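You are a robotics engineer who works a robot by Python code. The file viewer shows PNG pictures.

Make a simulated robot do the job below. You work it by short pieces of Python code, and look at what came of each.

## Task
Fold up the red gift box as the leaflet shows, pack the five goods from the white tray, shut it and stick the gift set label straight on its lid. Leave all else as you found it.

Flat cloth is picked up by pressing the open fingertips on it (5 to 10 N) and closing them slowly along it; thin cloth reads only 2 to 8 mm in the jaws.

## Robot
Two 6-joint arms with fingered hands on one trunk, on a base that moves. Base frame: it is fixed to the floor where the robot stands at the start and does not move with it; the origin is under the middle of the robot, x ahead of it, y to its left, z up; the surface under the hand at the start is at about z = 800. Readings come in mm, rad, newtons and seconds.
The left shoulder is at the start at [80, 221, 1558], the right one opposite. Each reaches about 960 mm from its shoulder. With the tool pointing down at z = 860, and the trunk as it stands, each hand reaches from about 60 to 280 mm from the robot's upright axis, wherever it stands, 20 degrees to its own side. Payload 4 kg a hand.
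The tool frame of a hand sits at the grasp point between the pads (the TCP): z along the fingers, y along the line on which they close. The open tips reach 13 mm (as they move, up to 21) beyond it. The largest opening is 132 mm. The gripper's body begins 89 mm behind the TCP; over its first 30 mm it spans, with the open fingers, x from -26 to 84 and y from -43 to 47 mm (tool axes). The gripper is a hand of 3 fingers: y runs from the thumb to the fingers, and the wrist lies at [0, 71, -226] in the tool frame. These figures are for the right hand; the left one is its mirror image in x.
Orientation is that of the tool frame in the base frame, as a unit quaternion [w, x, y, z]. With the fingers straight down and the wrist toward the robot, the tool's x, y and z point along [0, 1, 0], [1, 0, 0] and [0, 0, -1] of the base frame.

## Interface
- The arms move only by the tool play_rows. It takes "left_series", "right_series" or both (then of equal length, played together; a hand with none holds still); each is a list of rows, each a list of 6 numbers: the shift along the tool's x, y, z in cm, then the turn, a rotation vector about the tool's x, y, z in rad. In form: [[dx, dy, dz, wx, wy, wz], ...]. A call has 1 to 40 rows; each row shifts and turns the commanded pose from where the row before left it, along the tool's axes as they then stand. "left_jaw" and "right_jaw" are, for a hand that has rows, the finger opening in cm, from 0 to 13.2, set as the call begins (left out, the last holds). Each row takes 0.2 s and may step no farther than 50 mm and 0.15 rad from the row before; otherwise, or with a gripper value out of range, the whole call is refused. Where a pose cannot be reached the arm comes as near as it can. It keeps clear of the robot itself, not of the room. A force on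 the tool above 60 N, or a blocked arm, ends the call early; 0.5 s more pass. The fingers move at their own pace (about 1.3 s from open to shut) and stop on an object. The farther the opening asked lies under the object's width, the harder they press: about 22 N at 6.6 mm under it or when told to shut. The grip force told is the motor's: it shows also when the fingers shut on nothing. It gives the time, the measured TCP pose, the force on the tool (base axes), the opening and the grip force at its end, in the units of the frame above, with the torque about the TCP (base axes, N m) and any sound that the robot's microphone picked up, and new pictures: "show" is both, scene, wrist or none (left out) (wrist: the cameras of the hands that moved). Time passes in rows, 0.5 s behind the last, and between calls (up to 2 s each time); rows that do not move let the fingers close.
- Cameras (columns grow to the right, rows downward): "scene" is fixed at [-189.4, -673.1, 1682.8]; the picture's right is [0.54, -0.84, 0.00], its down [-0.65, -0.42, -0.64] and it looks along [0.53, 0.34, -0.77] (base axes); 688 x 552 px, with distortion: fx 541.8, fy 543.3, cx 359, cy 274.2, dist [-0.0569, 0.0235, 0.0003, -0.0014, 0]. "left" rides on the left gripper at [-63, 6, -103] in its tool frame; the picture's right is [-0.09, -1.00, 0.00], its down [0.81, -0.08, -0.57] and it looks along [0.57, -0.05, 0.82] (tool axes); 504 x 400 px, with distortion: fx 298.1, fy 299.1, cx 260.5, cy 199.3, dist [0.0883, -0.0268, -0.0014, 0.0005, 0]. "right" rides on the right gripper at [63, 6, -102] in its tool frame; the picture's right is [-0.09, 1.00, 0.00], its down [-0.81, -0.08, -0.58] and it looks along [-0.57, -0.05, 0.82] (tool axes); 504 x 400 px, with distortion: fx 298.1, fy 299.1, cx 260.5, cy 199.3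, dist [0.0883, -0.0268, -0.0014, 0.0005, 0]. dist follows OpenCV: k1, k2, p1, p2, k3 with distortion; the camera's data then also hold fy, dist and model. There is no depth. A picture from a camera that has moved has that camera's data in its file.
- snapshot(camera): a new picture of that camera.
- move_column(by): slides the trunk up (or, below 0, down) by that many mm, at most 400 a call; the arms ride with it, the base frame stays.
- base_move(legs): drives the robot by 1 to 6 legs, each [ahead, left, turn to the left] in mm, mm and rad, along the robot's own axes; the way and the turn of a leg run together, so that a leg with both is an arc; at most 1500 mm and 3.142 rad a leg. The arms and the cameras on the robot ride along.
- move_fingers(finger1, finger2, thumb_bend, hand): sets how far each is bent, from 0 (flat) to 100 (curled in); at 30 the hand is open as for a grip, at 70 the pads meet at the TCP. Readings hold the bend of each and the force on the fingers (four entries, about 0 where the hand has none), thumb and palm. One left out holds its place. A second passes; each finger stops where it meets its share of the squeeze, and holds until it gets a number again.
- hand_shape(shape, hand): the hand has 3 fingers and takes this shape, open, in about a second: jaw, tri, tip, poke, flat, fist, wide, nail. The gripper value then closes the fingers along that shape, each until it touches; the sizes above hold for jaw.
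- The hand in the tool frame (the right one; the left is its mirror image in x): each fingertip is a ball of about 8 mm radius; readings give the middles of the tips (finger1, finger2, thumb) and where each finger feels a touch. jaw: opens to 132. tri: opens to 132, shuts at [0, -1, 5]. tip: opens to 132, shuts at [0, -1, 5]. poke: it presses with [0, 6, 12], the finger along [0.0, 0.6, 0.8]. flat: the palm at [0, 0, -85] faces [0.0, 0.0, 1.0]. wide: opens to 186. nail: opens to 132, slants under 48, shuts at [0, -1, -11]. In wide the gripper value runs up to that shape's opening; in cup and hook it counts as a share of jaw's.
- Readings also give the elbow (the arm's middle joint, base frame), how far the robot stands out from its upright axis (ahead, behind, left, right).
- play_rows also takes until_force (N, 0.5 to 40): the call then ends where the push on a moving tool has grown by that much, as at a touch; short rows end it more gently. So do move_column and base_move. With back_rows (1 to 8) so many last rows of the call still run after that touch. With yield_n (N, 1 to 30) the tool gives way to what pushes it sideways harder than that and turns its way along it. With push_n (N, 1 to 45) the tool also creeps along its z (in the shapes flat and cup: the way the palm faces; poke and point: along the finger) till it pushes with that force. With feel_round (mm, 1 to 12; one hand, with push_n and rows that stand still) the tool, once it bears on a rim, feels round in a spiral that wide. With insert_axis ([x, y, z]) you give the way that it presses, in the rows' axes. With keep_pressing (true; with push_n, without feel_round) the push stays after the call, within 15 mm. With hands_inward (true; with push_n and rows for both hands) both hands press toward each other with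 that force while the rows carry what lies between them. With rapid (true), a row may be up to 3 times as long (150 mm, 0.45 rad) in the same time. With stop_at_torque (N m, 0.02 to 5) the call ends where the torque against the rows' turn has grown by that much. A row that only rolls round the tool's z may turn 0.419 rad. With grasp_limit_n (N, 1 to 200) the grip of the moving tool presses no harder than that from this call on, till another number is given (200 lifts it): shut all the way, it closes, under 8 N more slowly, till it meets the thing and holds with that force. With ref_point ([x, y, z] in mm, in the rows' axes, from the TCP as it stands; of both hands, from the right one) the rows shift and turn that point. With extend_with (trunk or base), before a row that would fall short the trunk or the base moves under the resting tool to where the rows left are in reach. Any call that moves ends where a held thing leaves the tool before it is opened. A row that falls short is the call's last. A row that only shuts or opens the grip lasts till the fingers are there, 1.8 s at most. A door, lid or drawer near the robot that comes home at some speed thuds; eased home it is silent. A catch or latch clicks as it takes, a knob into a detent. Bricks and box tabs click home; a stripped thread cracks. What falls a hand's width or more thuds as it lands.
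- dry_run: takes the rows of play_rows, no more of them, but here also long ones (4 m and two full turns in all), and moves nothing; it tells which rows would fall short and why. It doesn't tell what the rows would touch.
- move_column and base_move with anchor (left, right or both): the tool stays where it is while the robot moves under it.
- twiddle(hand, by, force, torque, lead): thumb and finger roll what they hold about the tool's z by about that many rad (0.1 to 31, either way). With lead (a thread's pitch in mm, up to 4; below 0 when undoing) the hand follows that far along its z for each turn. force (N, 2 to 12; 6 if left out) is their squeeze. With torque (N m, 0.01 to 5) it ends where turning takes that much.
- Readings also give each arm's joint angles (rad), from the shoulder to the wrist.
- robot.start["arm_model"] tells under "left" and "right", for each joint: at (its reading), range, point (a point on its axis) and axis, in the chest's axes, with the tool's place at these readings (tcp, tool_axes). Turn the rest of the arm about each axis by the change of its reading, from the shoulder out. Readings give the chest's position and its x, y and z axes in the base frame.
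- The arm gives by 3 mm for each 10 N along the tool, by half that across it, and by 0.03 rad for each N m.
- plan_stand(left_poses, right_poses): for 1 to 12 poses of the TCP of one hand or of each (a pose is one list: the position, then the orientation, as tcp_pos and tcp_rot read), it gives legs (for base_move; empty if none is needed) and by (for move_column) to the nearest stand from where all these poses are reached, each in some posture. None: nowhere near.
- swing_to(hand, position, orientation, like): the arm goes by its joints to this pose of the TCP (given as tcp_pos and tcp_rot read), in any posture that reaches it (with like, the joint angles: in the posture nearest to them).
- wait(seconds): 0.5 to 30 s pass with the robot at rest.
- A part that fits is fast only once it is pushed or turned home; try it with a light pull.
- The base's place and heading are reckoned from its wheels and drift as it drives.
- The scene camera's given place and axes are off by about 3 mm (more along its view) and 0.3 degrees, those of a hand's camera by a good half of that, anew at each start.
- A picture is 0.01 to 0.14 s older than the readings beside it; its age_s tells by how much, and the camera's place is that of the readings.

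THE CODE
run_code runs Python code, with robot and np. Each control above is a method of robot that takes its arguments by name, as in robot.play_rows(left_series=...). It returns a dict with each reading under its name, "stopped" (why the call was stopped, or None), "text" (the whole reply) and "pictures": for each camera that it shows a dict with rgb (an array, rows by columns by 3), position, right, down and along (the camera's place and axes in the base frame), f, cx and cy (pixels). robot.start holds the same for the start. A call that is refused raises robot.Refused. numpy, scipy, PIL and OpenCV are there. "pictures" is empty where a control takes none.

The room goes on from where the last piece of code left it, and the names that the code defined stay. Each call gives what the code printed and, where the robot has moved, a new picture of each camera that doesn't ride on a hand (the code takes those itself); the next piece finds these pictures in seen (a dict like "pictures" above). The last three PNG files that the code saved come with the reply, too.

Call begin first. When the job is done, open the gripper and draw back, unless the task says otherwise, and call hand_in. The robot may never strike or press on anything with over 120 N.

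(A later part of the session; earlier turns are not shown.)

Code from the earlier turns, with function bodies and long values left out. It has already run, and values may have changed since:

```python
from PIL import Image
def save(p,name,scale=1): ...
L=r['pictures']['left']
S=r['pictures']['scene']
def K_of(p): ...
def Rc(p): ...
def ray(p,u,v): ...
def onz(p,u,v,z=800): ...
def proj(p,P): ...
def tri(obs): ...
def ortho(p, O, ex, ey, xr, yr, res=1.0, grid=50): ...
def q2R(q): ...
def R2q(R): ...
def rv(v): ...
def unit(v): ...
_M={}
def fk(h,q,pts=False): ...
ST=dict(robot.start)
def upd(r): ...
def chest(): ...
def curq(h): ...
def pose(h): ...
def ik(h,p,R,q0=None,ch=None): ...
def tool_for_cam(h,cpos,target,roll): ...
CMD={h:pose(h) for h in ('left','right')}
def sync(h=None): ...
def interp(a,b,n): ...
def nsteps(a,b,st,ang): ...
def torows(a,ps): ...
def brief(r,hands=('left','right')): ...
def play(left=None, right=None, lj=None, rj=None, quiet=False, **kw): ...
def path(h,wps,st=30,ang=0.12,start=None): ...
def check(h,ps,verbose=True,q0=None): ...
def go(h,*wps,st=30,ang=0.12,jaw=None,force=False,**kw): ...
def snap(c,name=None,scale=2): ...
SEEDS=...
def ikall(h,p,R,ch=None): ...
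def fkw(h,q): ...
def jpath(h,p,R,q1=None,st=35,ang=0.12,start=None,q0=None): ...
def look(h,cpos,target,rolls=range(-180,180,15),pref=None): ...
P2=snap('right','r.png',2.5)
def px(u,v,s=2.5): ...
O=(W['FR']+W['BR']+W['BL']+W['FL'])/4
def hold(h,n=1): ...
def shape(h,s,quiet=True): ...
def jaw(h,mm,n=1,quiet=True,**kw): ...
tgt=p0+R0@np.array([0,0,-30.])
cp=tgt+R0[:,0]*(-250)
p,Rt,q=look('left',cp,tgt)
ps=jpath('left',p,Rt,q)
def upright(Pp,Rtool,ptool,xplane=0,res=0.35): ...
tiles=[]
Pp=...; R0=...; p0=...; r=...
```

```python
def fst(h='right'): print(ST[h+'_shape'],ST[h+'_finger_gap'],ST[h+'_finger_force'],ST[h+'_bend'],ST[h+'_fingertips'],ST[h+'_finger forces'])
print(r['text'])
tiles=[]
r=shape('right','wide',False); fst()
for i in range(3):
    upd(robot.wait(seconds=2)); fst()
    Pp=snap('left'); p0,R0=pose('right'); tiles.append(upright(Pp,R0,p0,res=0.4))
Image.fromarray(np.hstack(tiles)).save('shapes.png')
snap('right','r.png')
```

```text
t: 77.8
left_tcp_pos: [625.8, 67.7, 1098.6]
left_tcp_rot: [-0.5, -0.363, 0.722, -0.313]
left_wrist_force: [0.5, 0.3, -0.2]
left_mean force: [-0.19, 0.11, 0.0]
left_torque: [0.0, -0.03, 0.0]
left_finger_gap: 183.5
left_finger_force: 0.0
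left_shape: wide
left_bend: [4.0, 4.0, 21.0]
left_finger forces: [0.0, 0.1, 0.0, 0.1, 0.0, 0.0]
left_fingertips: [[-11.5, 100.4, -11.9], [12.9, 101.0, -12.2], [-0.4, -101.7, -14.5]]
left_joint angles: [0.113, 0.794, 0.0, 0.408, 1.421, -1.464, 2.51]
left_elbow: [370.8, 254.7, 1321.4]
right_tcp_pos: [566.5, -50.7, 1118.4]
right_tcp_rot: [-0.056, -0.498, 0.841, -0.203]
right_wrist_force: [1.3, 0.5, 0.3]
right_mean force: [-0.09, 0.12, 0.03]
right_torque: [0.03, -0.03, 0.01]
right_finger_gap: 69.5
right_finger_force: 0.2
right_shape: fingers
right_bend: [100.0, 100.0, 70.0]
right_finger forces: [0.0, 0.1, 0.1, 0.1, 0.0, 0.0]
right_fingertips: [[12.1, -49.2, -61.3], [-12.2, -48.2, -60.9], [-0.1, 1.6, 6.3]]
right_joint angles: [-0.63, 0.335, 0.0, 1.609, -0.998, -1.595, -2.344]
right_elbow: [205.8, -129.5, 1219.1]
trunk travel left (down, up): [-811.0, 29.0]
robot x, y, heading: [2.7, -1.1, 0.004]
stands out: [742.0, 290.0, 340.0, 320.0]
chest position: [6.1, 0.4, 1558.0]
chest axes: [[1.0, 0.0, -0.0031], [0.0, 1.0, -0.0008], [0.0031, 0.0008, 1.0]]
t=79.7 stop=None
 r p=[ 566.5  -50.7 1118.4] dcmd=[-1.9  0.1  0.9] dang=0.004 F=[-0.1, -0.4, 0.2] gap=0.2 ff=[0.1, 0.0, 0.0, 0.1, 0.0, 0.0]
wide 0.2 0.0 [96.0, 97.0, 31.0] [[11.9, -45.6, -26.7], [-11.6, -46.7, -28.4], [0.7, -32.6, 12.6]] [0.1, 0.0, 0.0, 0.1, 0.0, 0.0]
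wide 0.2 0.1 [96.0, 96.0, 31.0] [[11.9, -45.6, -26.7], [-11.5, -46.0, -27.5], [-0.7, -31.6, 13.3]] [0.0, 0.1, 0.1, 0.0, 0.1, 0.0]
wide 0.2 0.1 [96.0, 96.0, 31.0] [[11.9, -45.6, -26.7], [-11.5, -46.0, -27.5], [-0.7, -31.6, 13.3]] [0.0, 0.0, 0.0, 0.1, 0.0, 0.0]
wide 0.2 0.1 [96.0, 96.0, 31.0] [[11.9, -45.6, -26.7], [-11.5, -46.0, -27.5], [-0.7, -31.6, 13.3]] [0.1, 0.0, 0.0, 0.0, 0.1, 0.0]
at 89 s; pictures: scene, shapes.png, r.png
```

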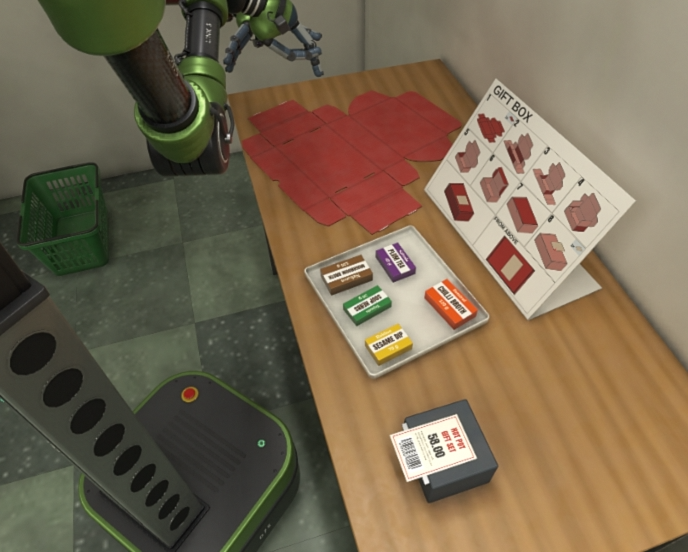

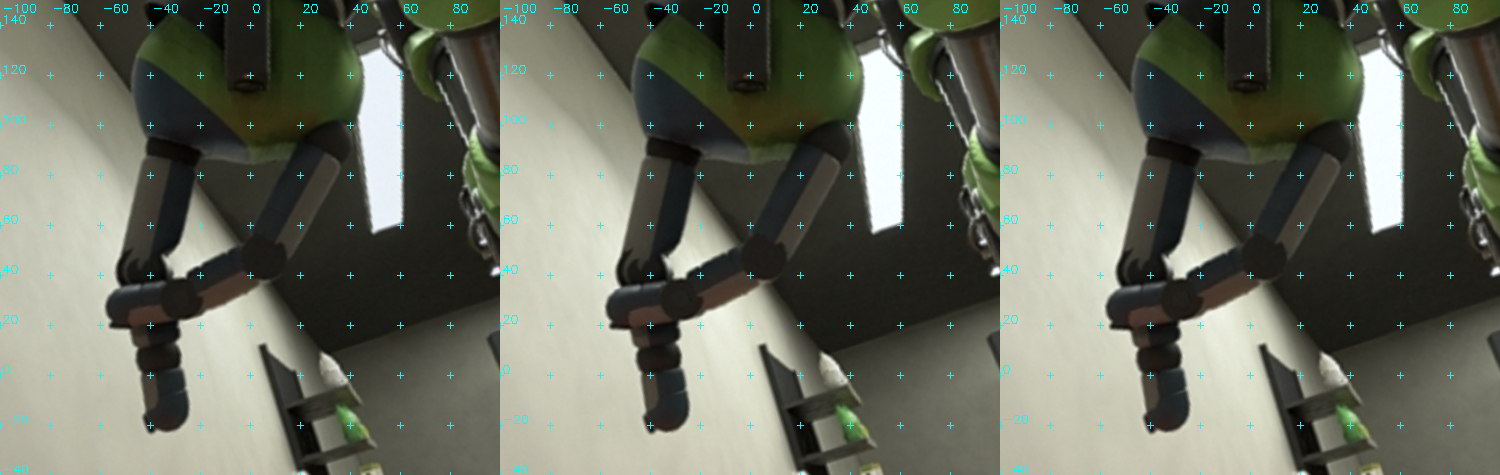

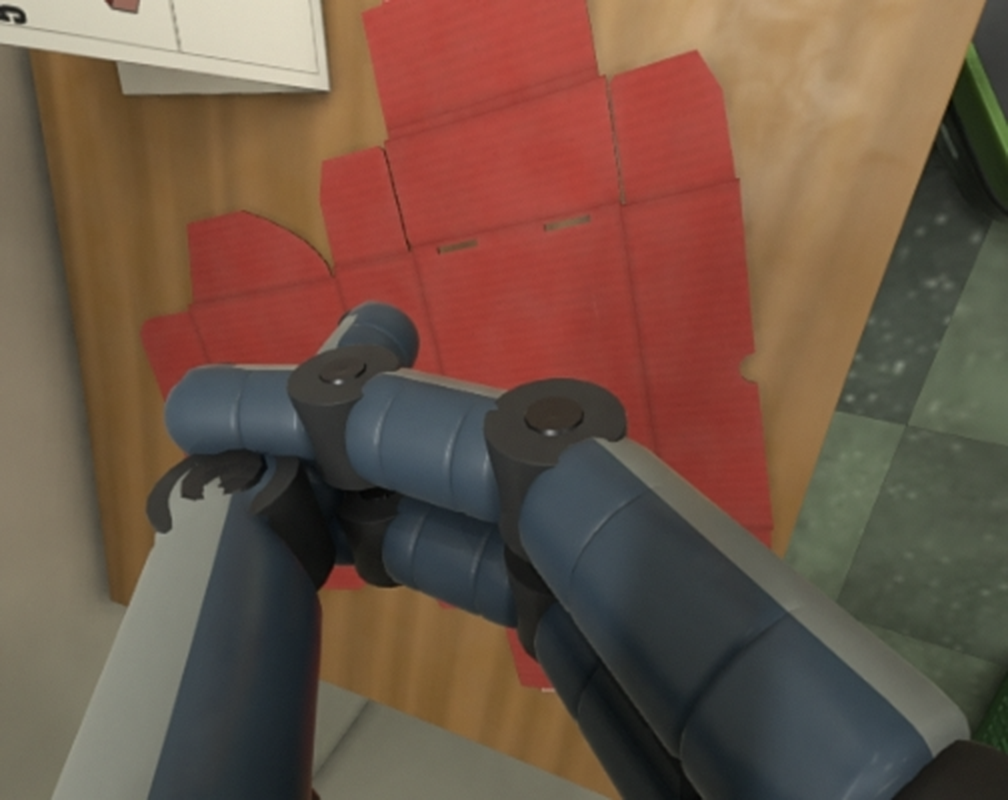

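```python
tiles=[]
def tile():
    Pp=snap('left'); p0,R0=pose('right'); tiles.append(upright(Pp,R0,p0,res=0.4))
def mf(h,a=None,b=None,c=None):
    kw={k:v for k,v in dict(finger1=a,finger2=b,thumb_bend=c).items() if v is not None}
    return upd(robot.move_fingers(hand=h,**kw))
mf('right',100,100,None); upd(robot.wait(seconds=1)); fst(); tile()
mf('right',100,100,30); upd(robot.wait(seconds=1)); fst(); tile()
mf('right',None,None,30); upd(robot.wait(seconds=1)); fst(); tile()
Image.fromarray(np.hstack(tiles)).save('shapes.png')
```

```text
fingers 35.1 0.0 [100.0, 100.0, 32.0] [[12.1, -49.2, -34.2], [-11.7, -48.3, -33.9], [0.5, -36.3, 12.9]] [0.0, 0.1, 0.1, 0.0, 0.0, 0.1]
fingers 36.0 0.1 [98.0, 98.0, 31.0] [[12.1, -39.8, -33.5], [-11.2, -40.3, -33.7], [0.1, -24.8, 13.7]] [0.1, 0.1, 0.0, 0.1, 0.0, 0.1]
fingers 36.3 0.1 [97.0, 98.0, 31.0] [[11.5, -34.1, -33.6], [-12.3, -35.1, -34.2], [-0.1, -17.1, 13.5]] [0.0, 0.0, 0.0, 0.0, 0.1, 0.0]
at 98 s; pictures: scene, shapes.png
```

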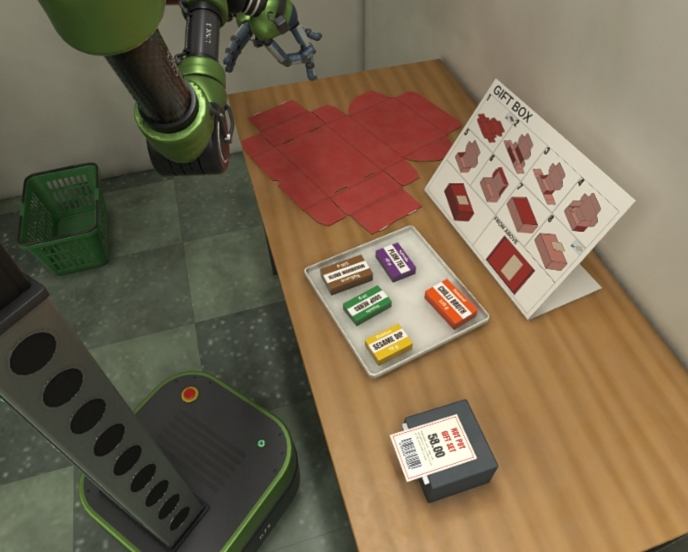

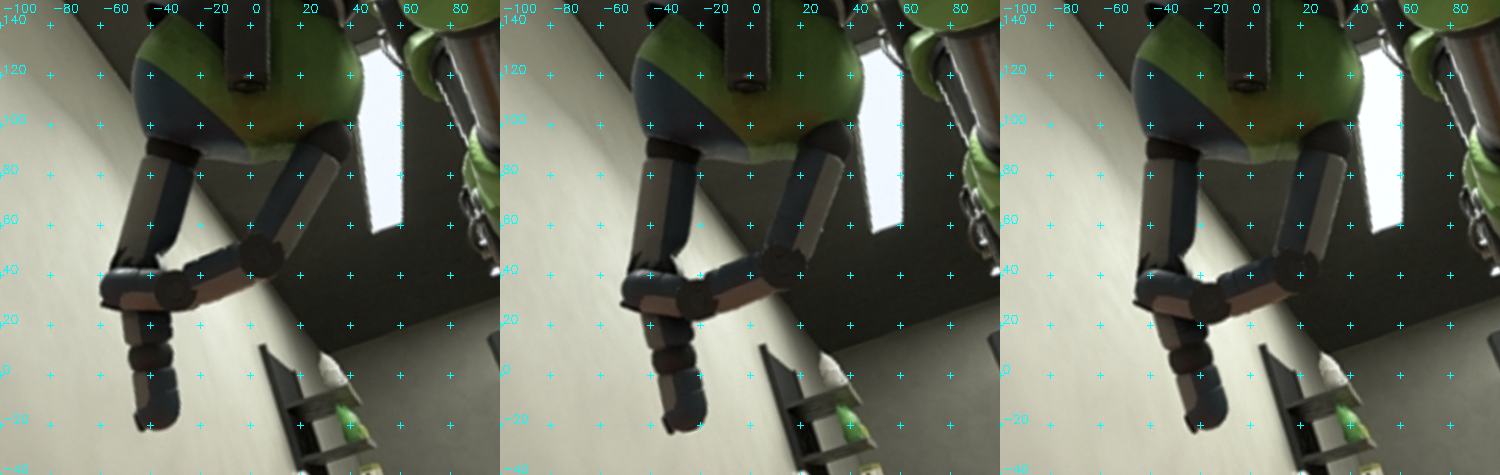

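```python
tiles=[]
mf('right',10,100,20); upd(robot.wait(seconds=1.5)); fst(); tile()
mf('right',100,10,20); upd(robot.wait(seconds=1.5)); fst(); tile()
mf('right',10,10,20); upd(robot.wait(seconds=1.5)); fst(); tile()
Image.fromarray(np.hstack(tiles)).save('shapes.png')
```

```text
fingers 33.9 0.1 [96.0, 98.0, 28.0] [[12.5, -35.9, -30.1], [-11.9, -33.9, -34.1], [-0.4, -18.3, 13.5]] [0.2, 0.1, 0.1, 0.0, 0.1, 0.0]
fingers 36.5 0.1 [97.0, 96.0, 23.0] [[12.2, -33.9, -34.1], [-11.1, -36.2, -30.0], [-0.3, -19.9, 14.6]] [0.1, 0.0, 0.0, 0.0, 0.1, 0.0]
fingers 34.8 0.0 [98.0, 97.0, 30.0] [[11.7, -39.9, -31.7], [-11.7, -40.4, -31.6], [-0.2, -25.8, 13.0]] [0.1, 0.0, 0.0, 0.1, 0.0, 0.0]
at 107 s; pictures: scene, shapes.png
```

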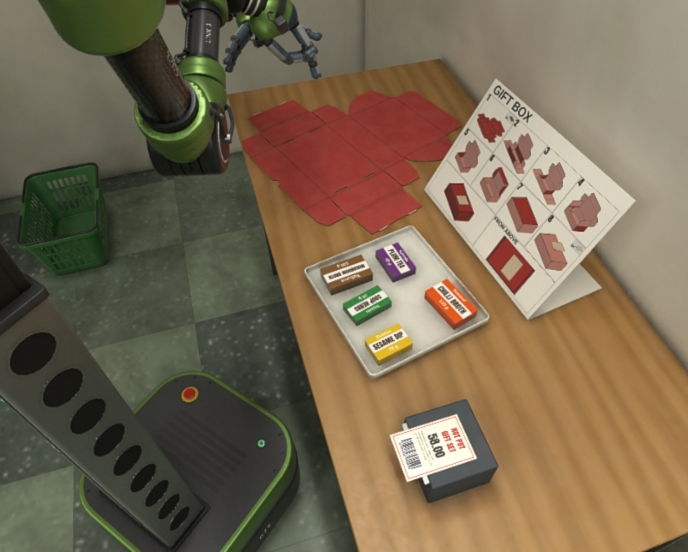

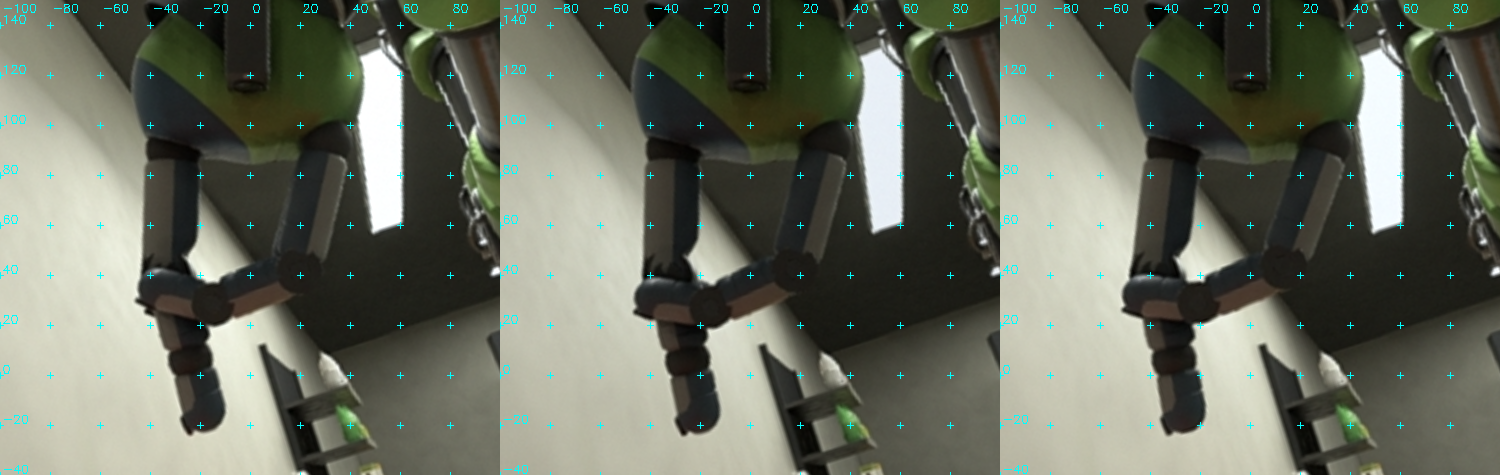

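```python
tiles=[]
for sh in ('flat','wide','poke','wide','tri','jaw'):
    shape('right',sh); fst(); upd(robot.wait(seconds=1.5)); fst(); tile()
    if ST['right_fingertips'][0][1]>25 and ST['right_fingertips'][1][1]>25 and ST['right_fingertips'][2][1]<-25: break
while len(tiles)<6: tiles.append(tiles[-1]*0)
Image.fromarray(np.vstack([np.hstack(tiles[:3]),np.hstack(tiles[3:])])).save('shapes.png')
```

```text
flat 126.2 0.0 [76.0, 75.0, 0.0] [[11.7, -12.4, 6.9], [-12.8, -11.1, 7.0], [-0.3, 14.1, 6.3]] [0.0, 0.1, 0.0, 0.0, 0.0, 0.1]
flat 126.2 0.1 [73.0, 72.0, 0.0] [[12.0, -5.8, 10.1], [-12.0, -4.8, 10.5], [0.2, 22.8, 1.5]] [0.0, 0.0, 0.1, 0.0, 0.0, 0.1]
wide 186.0 0.0 [6.0, 6.0, 16.0] [[11.8, 98.1, -8.9], [-12.1, 98.8, -10.2], [0.2, -96.3, -8.6]] [0.0, 0.0, 0.1, 0.1, 0.1, 0.0]
wide 183.6 0.0 [1.0, 0.0, 25.0] [[11.8, 102.9, -13.2], [-11.7, 102.6, -11.9], [-0.5, -100.1, -13.1]] [0.0, 0.0, 0.1, 0.1, 0.0, 0.0]
at 112 s; pictures: scene, shapes.png
```

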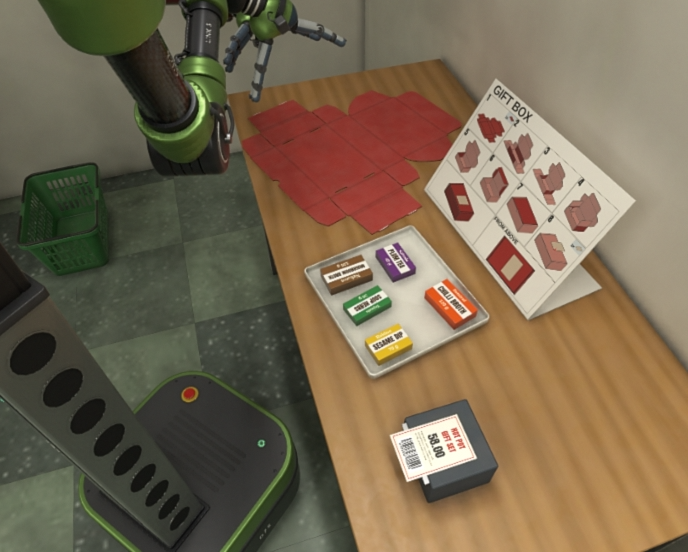

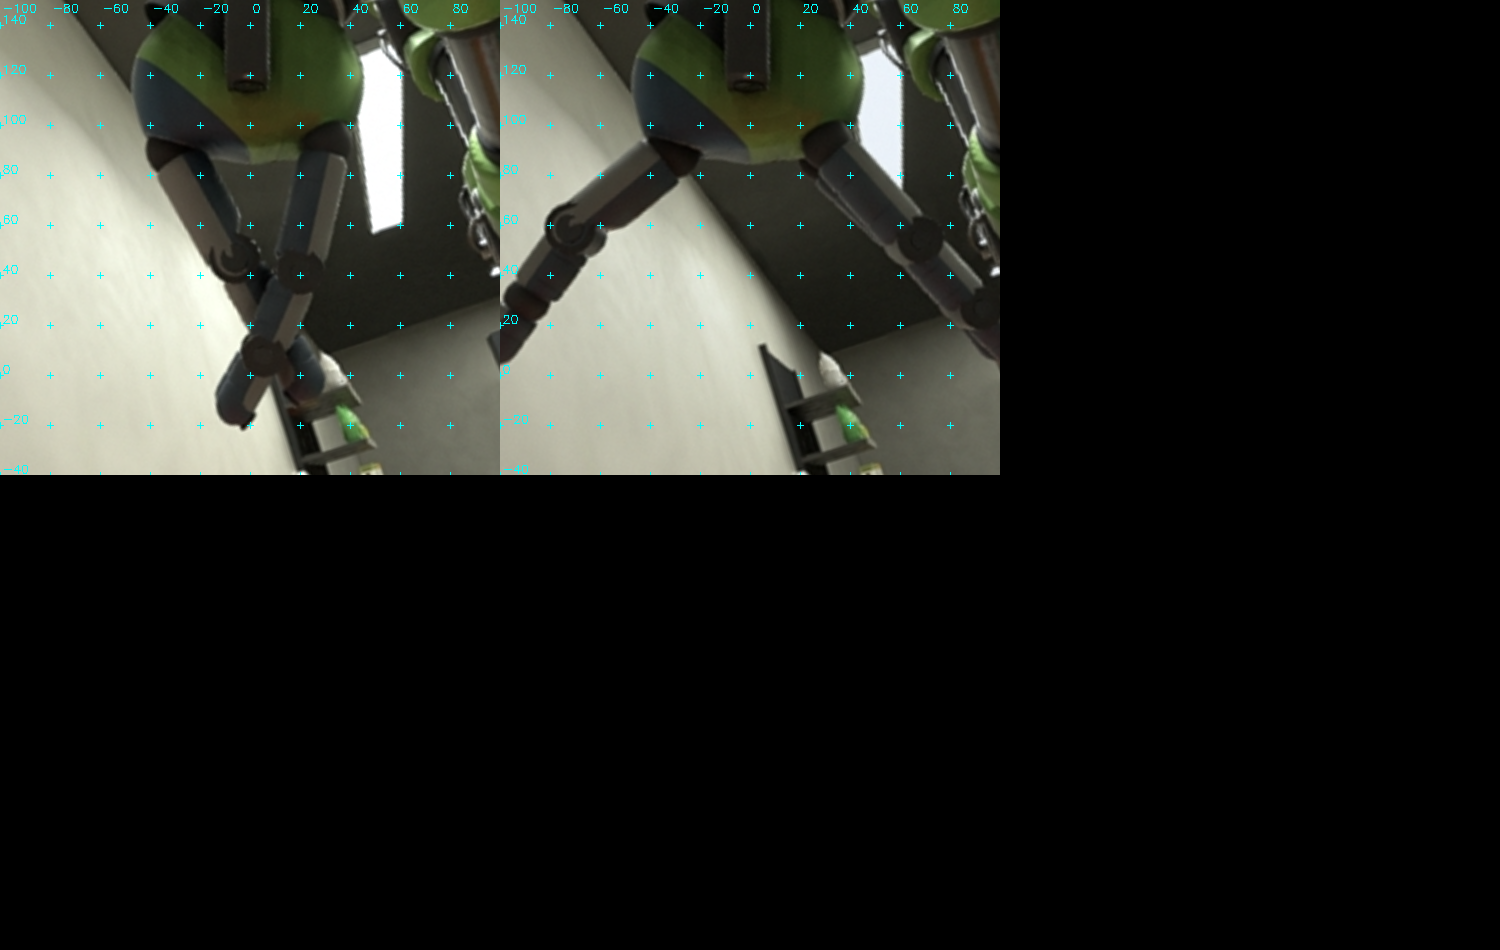

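```python
tiles=[]
shape('right','jaw')
for g in (132,90,50,20,2):
    jaw('right',g); upd(robot.wait(seconds=0.5)); fst(); tile()
jaw('right',100)
shape('right','nail'); jaw('right',30);upd(robot.wait(seconds=0.5)); fst(); tile()
Image.fromarray(np.vstack([np.hstack(tiles[:3]),np.hstack(tiles[3:])])).save('shapes.png')
Pp=snap('right'); 
Image.fromarray(Pp['rgb'][100:300,130:390]).resize((1300,1000),Image.LANCZOS).save('r.png')
```

```text
jaw 130.8 0.0 [30.0, 30.0, 30.0] [[11.8, 74.4, 4.8], [-12.1, 74.0, 4.4], [0.9, -76.7, 4.0]] [0.1, 0.0, 0.1, 0.0, 0.1, 0.0]
jaw 90.1 0.0 [43.0, 43.0, 43.0] [[11.9, 51.9, 5.6], [-11.7, 53.3, 6.0], [-0.2, -54.0, 3.8]] [0.0, 0.0, 0.1, 0.0, 0.0, 0.1]
jaw 50.4 0.1 [55.0, 55.0, 55.0] [[11.9, 33.9, 5.0], [-12.5, 33.3, 5.0], [-0.3, -33.7, 3.9]] [0.0, 0.0, 0.0, 0.1, 0.1, 0.0]
jaw 20.0 0.1 [64.0, 64.0, 64.0] [[11.9, 18.6, 5.4], [-11.9, 18.9, 5.3], [-0.4, -19.3, 4.0]] [0.0, 0.0, 0.1, 0.0, 0.0, 0.0]
jaw 0.2 21.4 [72.0, 72.0, 71.0] [[12.1, 2.4, 4.1], [-11.9, 3.2, 4.1], [0.4, -1.4, 1.7]] [0.0, 0.1, 0.0, 0.0, 0.0, 0.1]
nail 29.5 0.0 [66.0, 66.0, 48.0] [[12.1, 23.3, -11.4], [-12.6, 21.9, -10.8], [0.2, -23.8, -11.9]] [0.1, 0.1, 0.0, 0.1, 0.1, 0.0]
at 127 s; pictures: scene, shapes.png, r.png
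```

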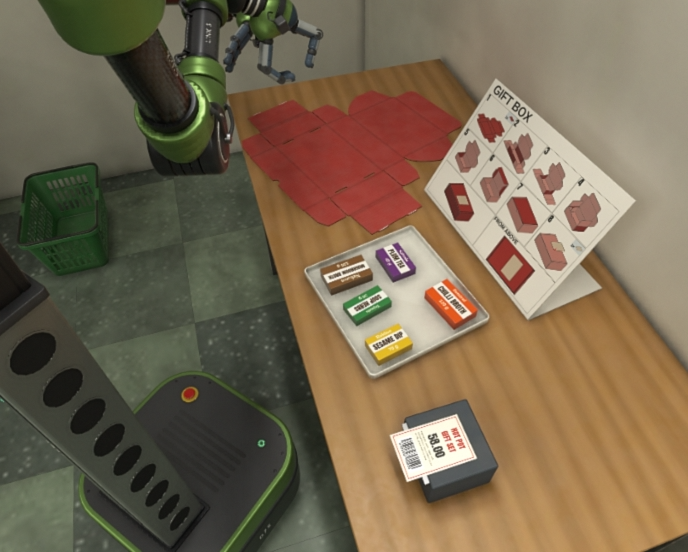

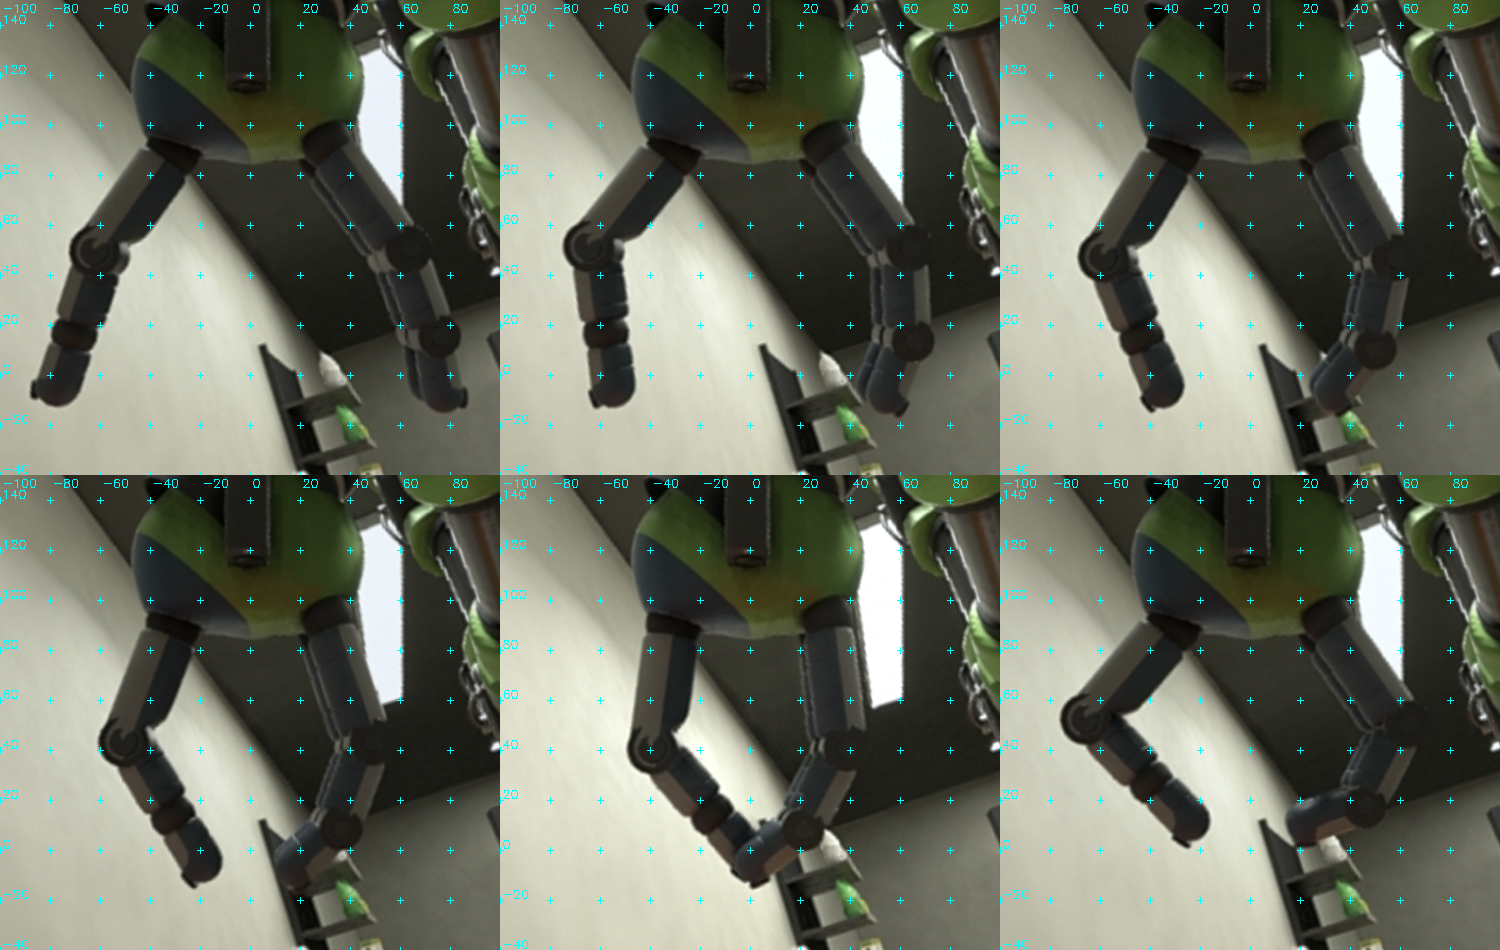

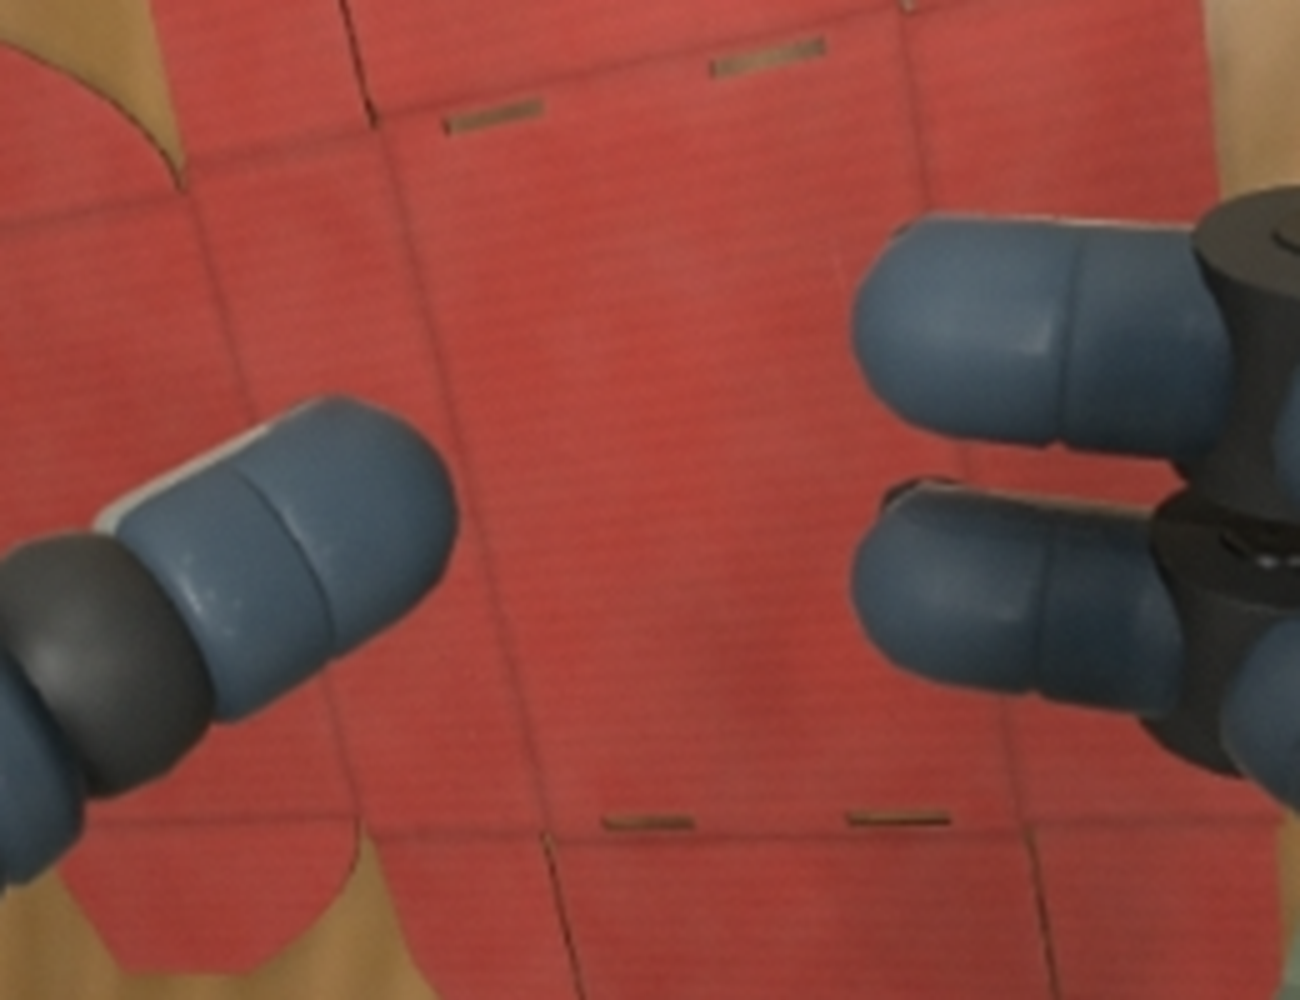

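```python
def frame(z,y):
    z=unit(z); y=np.array(y,float); y=unit(y-z*(y@z)); return np.stack([np.cross(y,z),y,z],1)
def margin(h,q):
    lo,hi=_M[h]['rng'].T; return min((q-lo).min(),(hi-q).min())
for cz in (1580,1480):
  for dist in (420,520,620):
    for lat in (0,-150):
        s='cz%d d%d lat%d: '%(cz,dist,lat)
        for yaw in range(0,360,30):
            Rt=frame([0,0,-1],[np.cos(np.radians(yaw)),np.sin(np.radians(yaw)),0])
            best=-1
            for sd in SEEDS[:7]:
                q,err=ik('right',[dist,lat,830],Rt,sd,(np.array([0,0,cz]),np.eye(3)))
                if err<0.005: best=max(best,margin('right',q))
            s+=' %d:%s'%(yaw,'--' if best<0 else '%.2f'%best)
        print(s)
```

```text
cz1580 d420 lat0:  0:0.32 30:0.29 60:0.31 90:0.40 120:0.61 150:0.91 180:0.90 210:-- 240:0.77 270:0.97 300:0.65 330:0.43
cz1580 d420 lat-150:  0:0.15 30:0.16 60:0.26 90:0.47 120:0.77 150:1.03 180:0.32 210:0.54 240:1.04 270:0.69 300:0.42 330:0.23
cz1580 d520 lat0:  0:-- 30:-- 60:-- 90:-- 120:-- 150:0.67 180:0.80 210:0.01 240:0.81 270:0.60 300:-- 330:--
cz1580 d520 lat-150:  0:-- 30:-- 60:-- 90:0.62 120:0.86 150:1.01 180:0.21 210:0.60 240:0.96 270:0.77 300:0.49 330:--
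cz1580 d620 lat0:  0:-- 30:-- 60:-- 90:-- 120:-- 150:-- 180:-- 210:-- 240:-- 270:-- 300:-- 330:--
cz1580 d620 lat-150:  0:-- 30:-- 60:-- 90:-- 120:-- 150:0.18 180:0.25 210:0.43 240:-- 270:-- 300:-- 330:--
cz1480 d420 lat0:  0:-- 30:-- 60:-- 90:0.08 120:0.34 150:0.66 180:0.69 210:-- 240:0.57 270:0.72 300:0.40 330:0.12
cz1480 d420 lat-150:  0:-- 30:-- 60:-- 90:0.22 120:0.53 150:0.83 180:0.20 210:0.38 240:0.81 270:0.46 300:0.15 330:--
cz1480 d520 lat0:  0:0.10 30:0.08 60:0.12 90:0.25 120:0.49 150:0.80 180:0.55 210:-- 240:0.71 270:0.72 300:0.43 330:0.21
cz1480 d520 lat-150:  0:-- 30:-- 60:0.09 90:0.32 120:0.62 150:0.81 180:0.11 210:0.42 240:0.82 270:0.49 300:0.22 330:0.02
cz1480 d620 lat0:  0:-- 30:-- 60:-- 90:-- 120:0.18 150:0.73 180:0.50 210:0.10 240:0.83 270:0.56 300:-- 330:--
cz1480 d620 lat-150:  0:-- 30:-- 60:-- 90:0.52 120:0.76 150:0.82 180:0.07 210:0.48 240:0.91 270:0.63 300:0.29 330:--
at 127 s; pictures: none, as the robot has not moved
```

```python
print('basket',onz(S,57,274,0).round(),onz(S,107,262,0).round(),onz(S,20,244,230).round(),onz(S,101,232,230).round())
print('leg foot',onz(S,274,274,0).round())
print('leg L',onz(L,203,5,0).round(),onz(L,126,52,0).round())
print('base corner',onz(S,187,372,250).round(),onz(S,293,440,250).round())
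c1=onz(S,228,95); c2=onz(S,358,551); c3=onz(S,440,59)
print('corner by left cam',onz(L,70,128).round(), onz(L,160,0).round(), onz(L,0,82).round())
print('edge by right cam',onz(P2,*px(1232,0)).round(),onz(P2,*px(888,995)).round(),onz(P2,*px(138,750)).round(),onz(P2,*px(770,998)).round())
TU=unit(c2-c1); TV=np.cross([0,0,1],TU); TO=c1; print(TU,TV,np.degrees(np.arctan2(TV[1],TV[0])))
def uv_(P): return np.array([(P-TO)@TU,(P-TO)@TV]).round()
for P in (onz(P2,*px(1232,0)),onz(P2,*px(888,995)),onz(P2,*px(138,750)),onz(P2,*px(770,998)),onz(S,274,274,0),onz(S,107,262,0),np.zeros(3),O): print(uv_(P))
```

```text
basket [ 305. 1112.    0.] [461. 989.   0.] [ 254. 1108.  230.] [460. 898. 230.]
leg foot [788. 365.   0.]
leg L [779. 366.   0.] [1025.  516.    0.]
base corner [202. 194. 250.] [ 207. -201.  250.]
corner by left cam [783. 422. 800.] [690. 313. 800.] [828. 387. 800.]
edge by right cam [378. -76. 800.] [750. 383. 800.] [1305.   -7.  800.] [837. 372. 800.]
[-0.63815251 -0.76990998  0.        ] [ 0.76990998 -0.63815251  0.        ] -39.65419408520583
[632.   0.]
[41. -6.]
[-13. 670.]
[-6. 68.]
[30. 34.]
[-241. -615.]
[ 814. -340.]
[368. 199.]
at 127 s; pictures: none, as the robot has not moved
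```

```python
def down(yaw,tilt=0,tiltdir=0):
    # tool y toward yaw (deg); then tool z tilted by tilt (deg) toward direction tiltdir (deg)
    R_=frame([0,0,-1],[np.cos(np.radians(yaw)),np.sin(np.radians(yaw)),0])
    d=np.array([np.cos(np.radians(tiltdir)),np.sin(np.radians(tiltdir)),0])
    return rv(np.cross([0,0,-1],d)*np.radians(tilt))@R_
shape('right','jaw'); shape('left','jaw')
go('left',([620,170,1080],None))
ps=jpath('left',[420,250,1020],down(100,15,0)); print([x[0].round().tolist() for x in ps]); play(left=ps)
ps=jpath('right',[420,-250,1020],down(-100,15,0)); print([x[0].round().tolist() for x in ps]); play(right=ps)
print(ST['left_joint angles'],ST['right_joint angles'],ST['stands out'])
```

```text
Traceback (most recent call last):
  File "code21", line 8, in <module>
    go('left',([620,170,1080],None))
    ~~^^^^^^^^^^^^^^^^^^^^^^^^^^^^^^
  File "code6", line 61, in go
    if (w>0.03 or j>0.7) and not force: raise Exception('unreachable %s %s %s %s'%(w,j,m,q))
                                        ^^^^^^^^^^^^^^^^^^^^^^^^^^^^^^^^^^^^^^^^^^^^^^^^^^^^
Exception: unreachable 0.07443506829761819 0.19607668560408267 0.17691132001403181 [ 0.28497169  0.87918473  0.21224604  1.34712767 -1.5455611   2.35863904]
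at 129 s; pictures: scene
```

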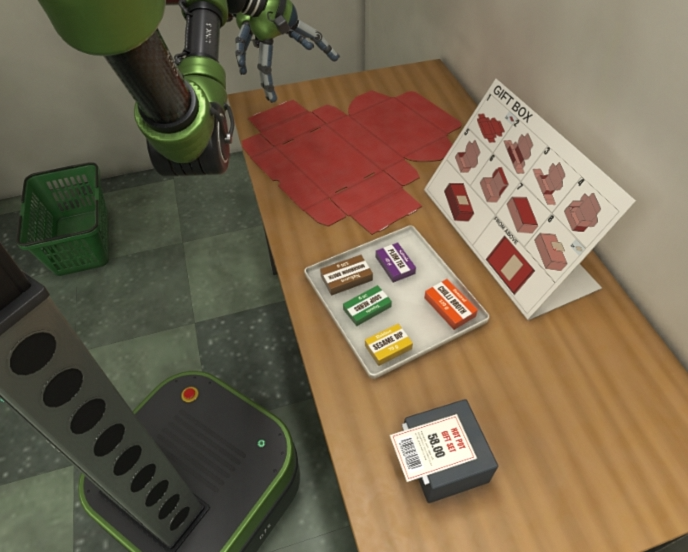

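```python
ps=jpath('left',[420,250,1020],down(100,15,0)); print([x[0].round().tolist() for x in ps]); play(left=ps)
ps=jpath('right',[420,-250,1020],down(-100,15,0)); print([x[0].round().tolist() for x in ps]); play(right=ps)
print(ST['left_joint angles'],ST['right_joint angles'],ST['stands out'])
```

```text
left jpath n 18 q [ 0.11  0.89  0.22  1.43 -1.45  2.42] -> [ 0.35 -0.24  2.07  0.78 -1.68  1.45] zmin 965
[[620.0, 78.0, 1079.0], [612.0, 90.0, 1059.0], [605.0, 101.0, 1041.0], [596.0, 113.0, 1025.0], [587.0, 124.0, 1010.0], [578.0, 136.0, 997.0], [568.0, 147.0, 986.0], [557.0, 158.0, 977.0], [546.0, 169.0, 971.0], [534.0, 180.0, 967.0], [522.0, 191.0, 965.0], [509.0, 201.0, 965.0], [495.0, 210.0, 968.0], [481.0, 219.0, 974.0], [466.0, 228.0, 982.0], [451.0, 236.0, 992.0], [436.0, 243.0, 1005.0], [420.0, 250.0, 1020.0]]
t=133.3 stop=None
 l p=[ 418.8  250.1 1020. ] dcmd=[-1.2  0.1  0. ] dang=0.004 F=[-0.2, 0.2, -0.8] gap=131.9 ff=[0.0, 0.0, 0.0, 0.2, 0.1, 0.0]
  left joints allow a turn about the tool's z of: [0.524, -1.396]
right jpath n 33 q [-0.62  0.35  1.58 -0.99 -1.57 -2.34] -> [ 0.35 -0.24  2.06 -2.36  1.68 -1.69] zmin 1020
[[591.0, -66.0, 1124.0], [612.0, -81.0, 1132.0], [631.0, -96.0, 1142.0], [648.0, -109.0, 1153.0], [663.0, -121.0, 1165.0], [676.0, -133.0, 1177.0], [687.0, -142.0, 1189.0], [696.0, -151.0, 1201.0], [703.0, -158.0, 1212.0], [709.0, -163.0, 1222.0], [712.0, -167.0, 1231.0], [714.0, -170.0, 1238.0], [715.0, -171.0, 1243.0], [714.0, -172.0, 1246.0], [712.0, -172.0, 1247.0], [709.0, -172.0, 1246.0], [704.0, -171.0, 1242.0], [698.0, -170.0, 1236.0], [691.0, -170.0, 1228.0], [683.0, -170.0, 1218.0], [673.0, -170.0, 1206.0], [662.0, -172.0, 1192.0], [649.0, -174.0, 1176.0], [634.0, -178.0, 1159.0], [618.0, -182.0, 1142.0], [600.0, -188.0, 1124.0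], [580.0, -195.0, 1106.0], [558.0, -203.0, 1089.0], [534.0, -211.0, 1072.0], [508.0, -220.0, 1056.0], [480.0, -230.0, 1042.0], [451.0, -240.0, 1030.0], [420.0, -250.0, 1020.0]]
t=137.4 stop=None
 r p=[ 708.  -170.9 1248. ] dcmd=[288.   79.1 228. ] dang=1.413 F=[-1.2, -0.1, 0.3] gap=131.1 ff=[0.1, 0.0, 0.1, 0.1, 0.0, 0.0]
  right hand out of reach, approached as far as the arm can: row 17 (row 17: the arm can't take that pose from this posture; short by 6.0 mm and 0.087 rad)
  right joints allow a turn about the tool's z of: [0.0, 0.0]
[0.351, -0.251, 0.0, 2.08, 0.78, -1.688, 1.454] [-0.152, 0.051, 0.0, 1.834, -1.527, 0.003, -2.152] [747.0, 290.0, 382.0, 302.0]
at 137 s; pictures: scene
```

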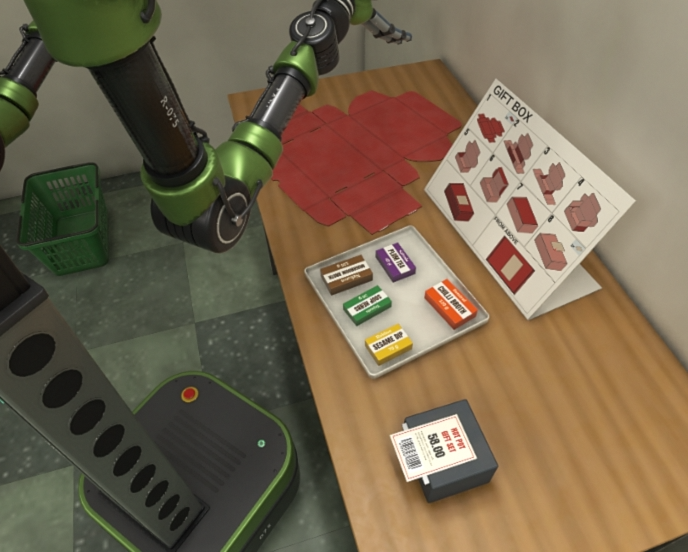

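```python
sync()
def q7(q): return [float(q[0]),float(q[1]),0.0]+[float(x) for x in q[2:]]
def swing(h,p,R_,q=None):
    if q is None:
        sol=[s for s in ikall(h,p,R_) if s[4]<0]; q=max(sol,key=lambda s:margin(h,s))
    r=upd(robot.swing_to(hand=h,position=[float(x) for x in p],orientation=R2q(R_),like=q7(q)))
    CMD[h]=(np.array(p,float),R_); brief(r,(h,)); print(ST[h+'_joint angles']); return r
_play=play
def play(left=None,right=None,lj=None,rj=None,quiet=False,**kw):
    r=_play(left,right,lj,rj,quiet,**kw)
    if 'out of reach' in r['text'] or 'short by' in r['text']:
        if quiet: brief(r)
        for h,ps in (('left',left),('right',right)):
            if ps: sync(h)
        raise Exception('fell short')
    return r
def jpath(h,p,R,q1=None,st=35,ang=0.12,start=None,q0=None):
    a0=start or CMD[h]
    q0,_=ik(h,*a0,q0)
    if q1 is None:
        sol=[s for s in ikall(h,p,R) if s[4]*q0[4]>0]
        if not sol: raise Exception('no ik')
        q1=min(sol,key=lambda q:abs(q-q0).sum())
    n=max(2,int(abs(q1-q0).max()/0.1))
    while True:
        ps=[fkw(h,q0+(q1-q0)*i/n) for i in range(1,n)]+[(np.array(p,float),R)]
        if all(nsteps(a,b,st,ang)==1 for a,b in zip([a0]+ps[:-1],ps)): break
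        n+=1
        if n>200: raise Exception('jpath')
    print(h,'jpath n',n,'q',q0.round(2),'->',q1.round(2),'zmin %.0f'%min(x[0][2] for x in ps))
    return ps
swing('right',[420,-250,1020],down(-100,15,0))
```

```text
t=142.0 stop=None
 r p=[ 420.1 -250.4 1019.1] dcmd=[ 0.1 -0.4 -0.9] dang=0.005 F=[-0.1, 0.3, -0.1] gap=131.1 ff=[0.0, 0.0, 0.0, 0.0, 0.0, 0.0]
[0.351, -0.244, 0.0, 2.073, 0.778, -1.684, 1.454]
at 142 s; pictures: scene
```

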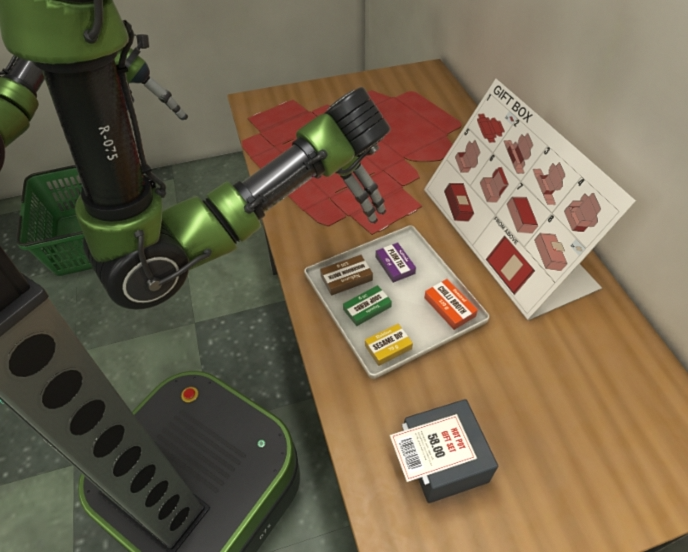

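```python
def drive_to(u,v,head):
    x,y,hd=ST['robot x, y, heading']; tgt=TO+u*TU+v*TV
    legs=[]
    dh=np.radians(head)-hd
    if abs(dh)>0.01: legs.append([0,0,float(dh)])
    a=np.array([np.cos(hd+dh),np.sin(hd+dh)]); l=np.array([-a[1],a[0]]); d=tgt[:2]-np.array([x,y])
    legs.append([float(d@a),float(d@l),0])
    print(legs)
    r=upd(robot.base_move(legs=legs)); sync(); brief(r); print(ST['robot x, y, heading'],uv_(np.r_[ST['robot x, y, heading'][:2],0]))
    return r
r=drive_to(330,-260,-39.65)
snap('left','l.png'); snap('right','r.png')
```

```text
[[0, 0, -0.6960230484157517], [76.76373148941032, 483.4002640025946, 0]]
t=147.0 stop=None
 l p=[ 834.6  258.2 1020.7] dcmd=[0. 0. 0.] dang=0.000 F=[0.1, -0.5, 0.1] gap=131.9 ff=[0.0, 0.0, 0.0, 0.0, 0.1, 0.1]
 r p=[ 526.3 -134.5 1019.8] dcmd=[0. 0. 0.] dang=0.000 F=[0.3, -0.5, 0.1] gap=131.1 ff=[0.1, 0.0, 0.1, 0.0, 0.0, 0.0]
[351.4, 323.8, -0.665] [ 341. -276.]
at 147 s; pictures: scene, l.png, r.png
```

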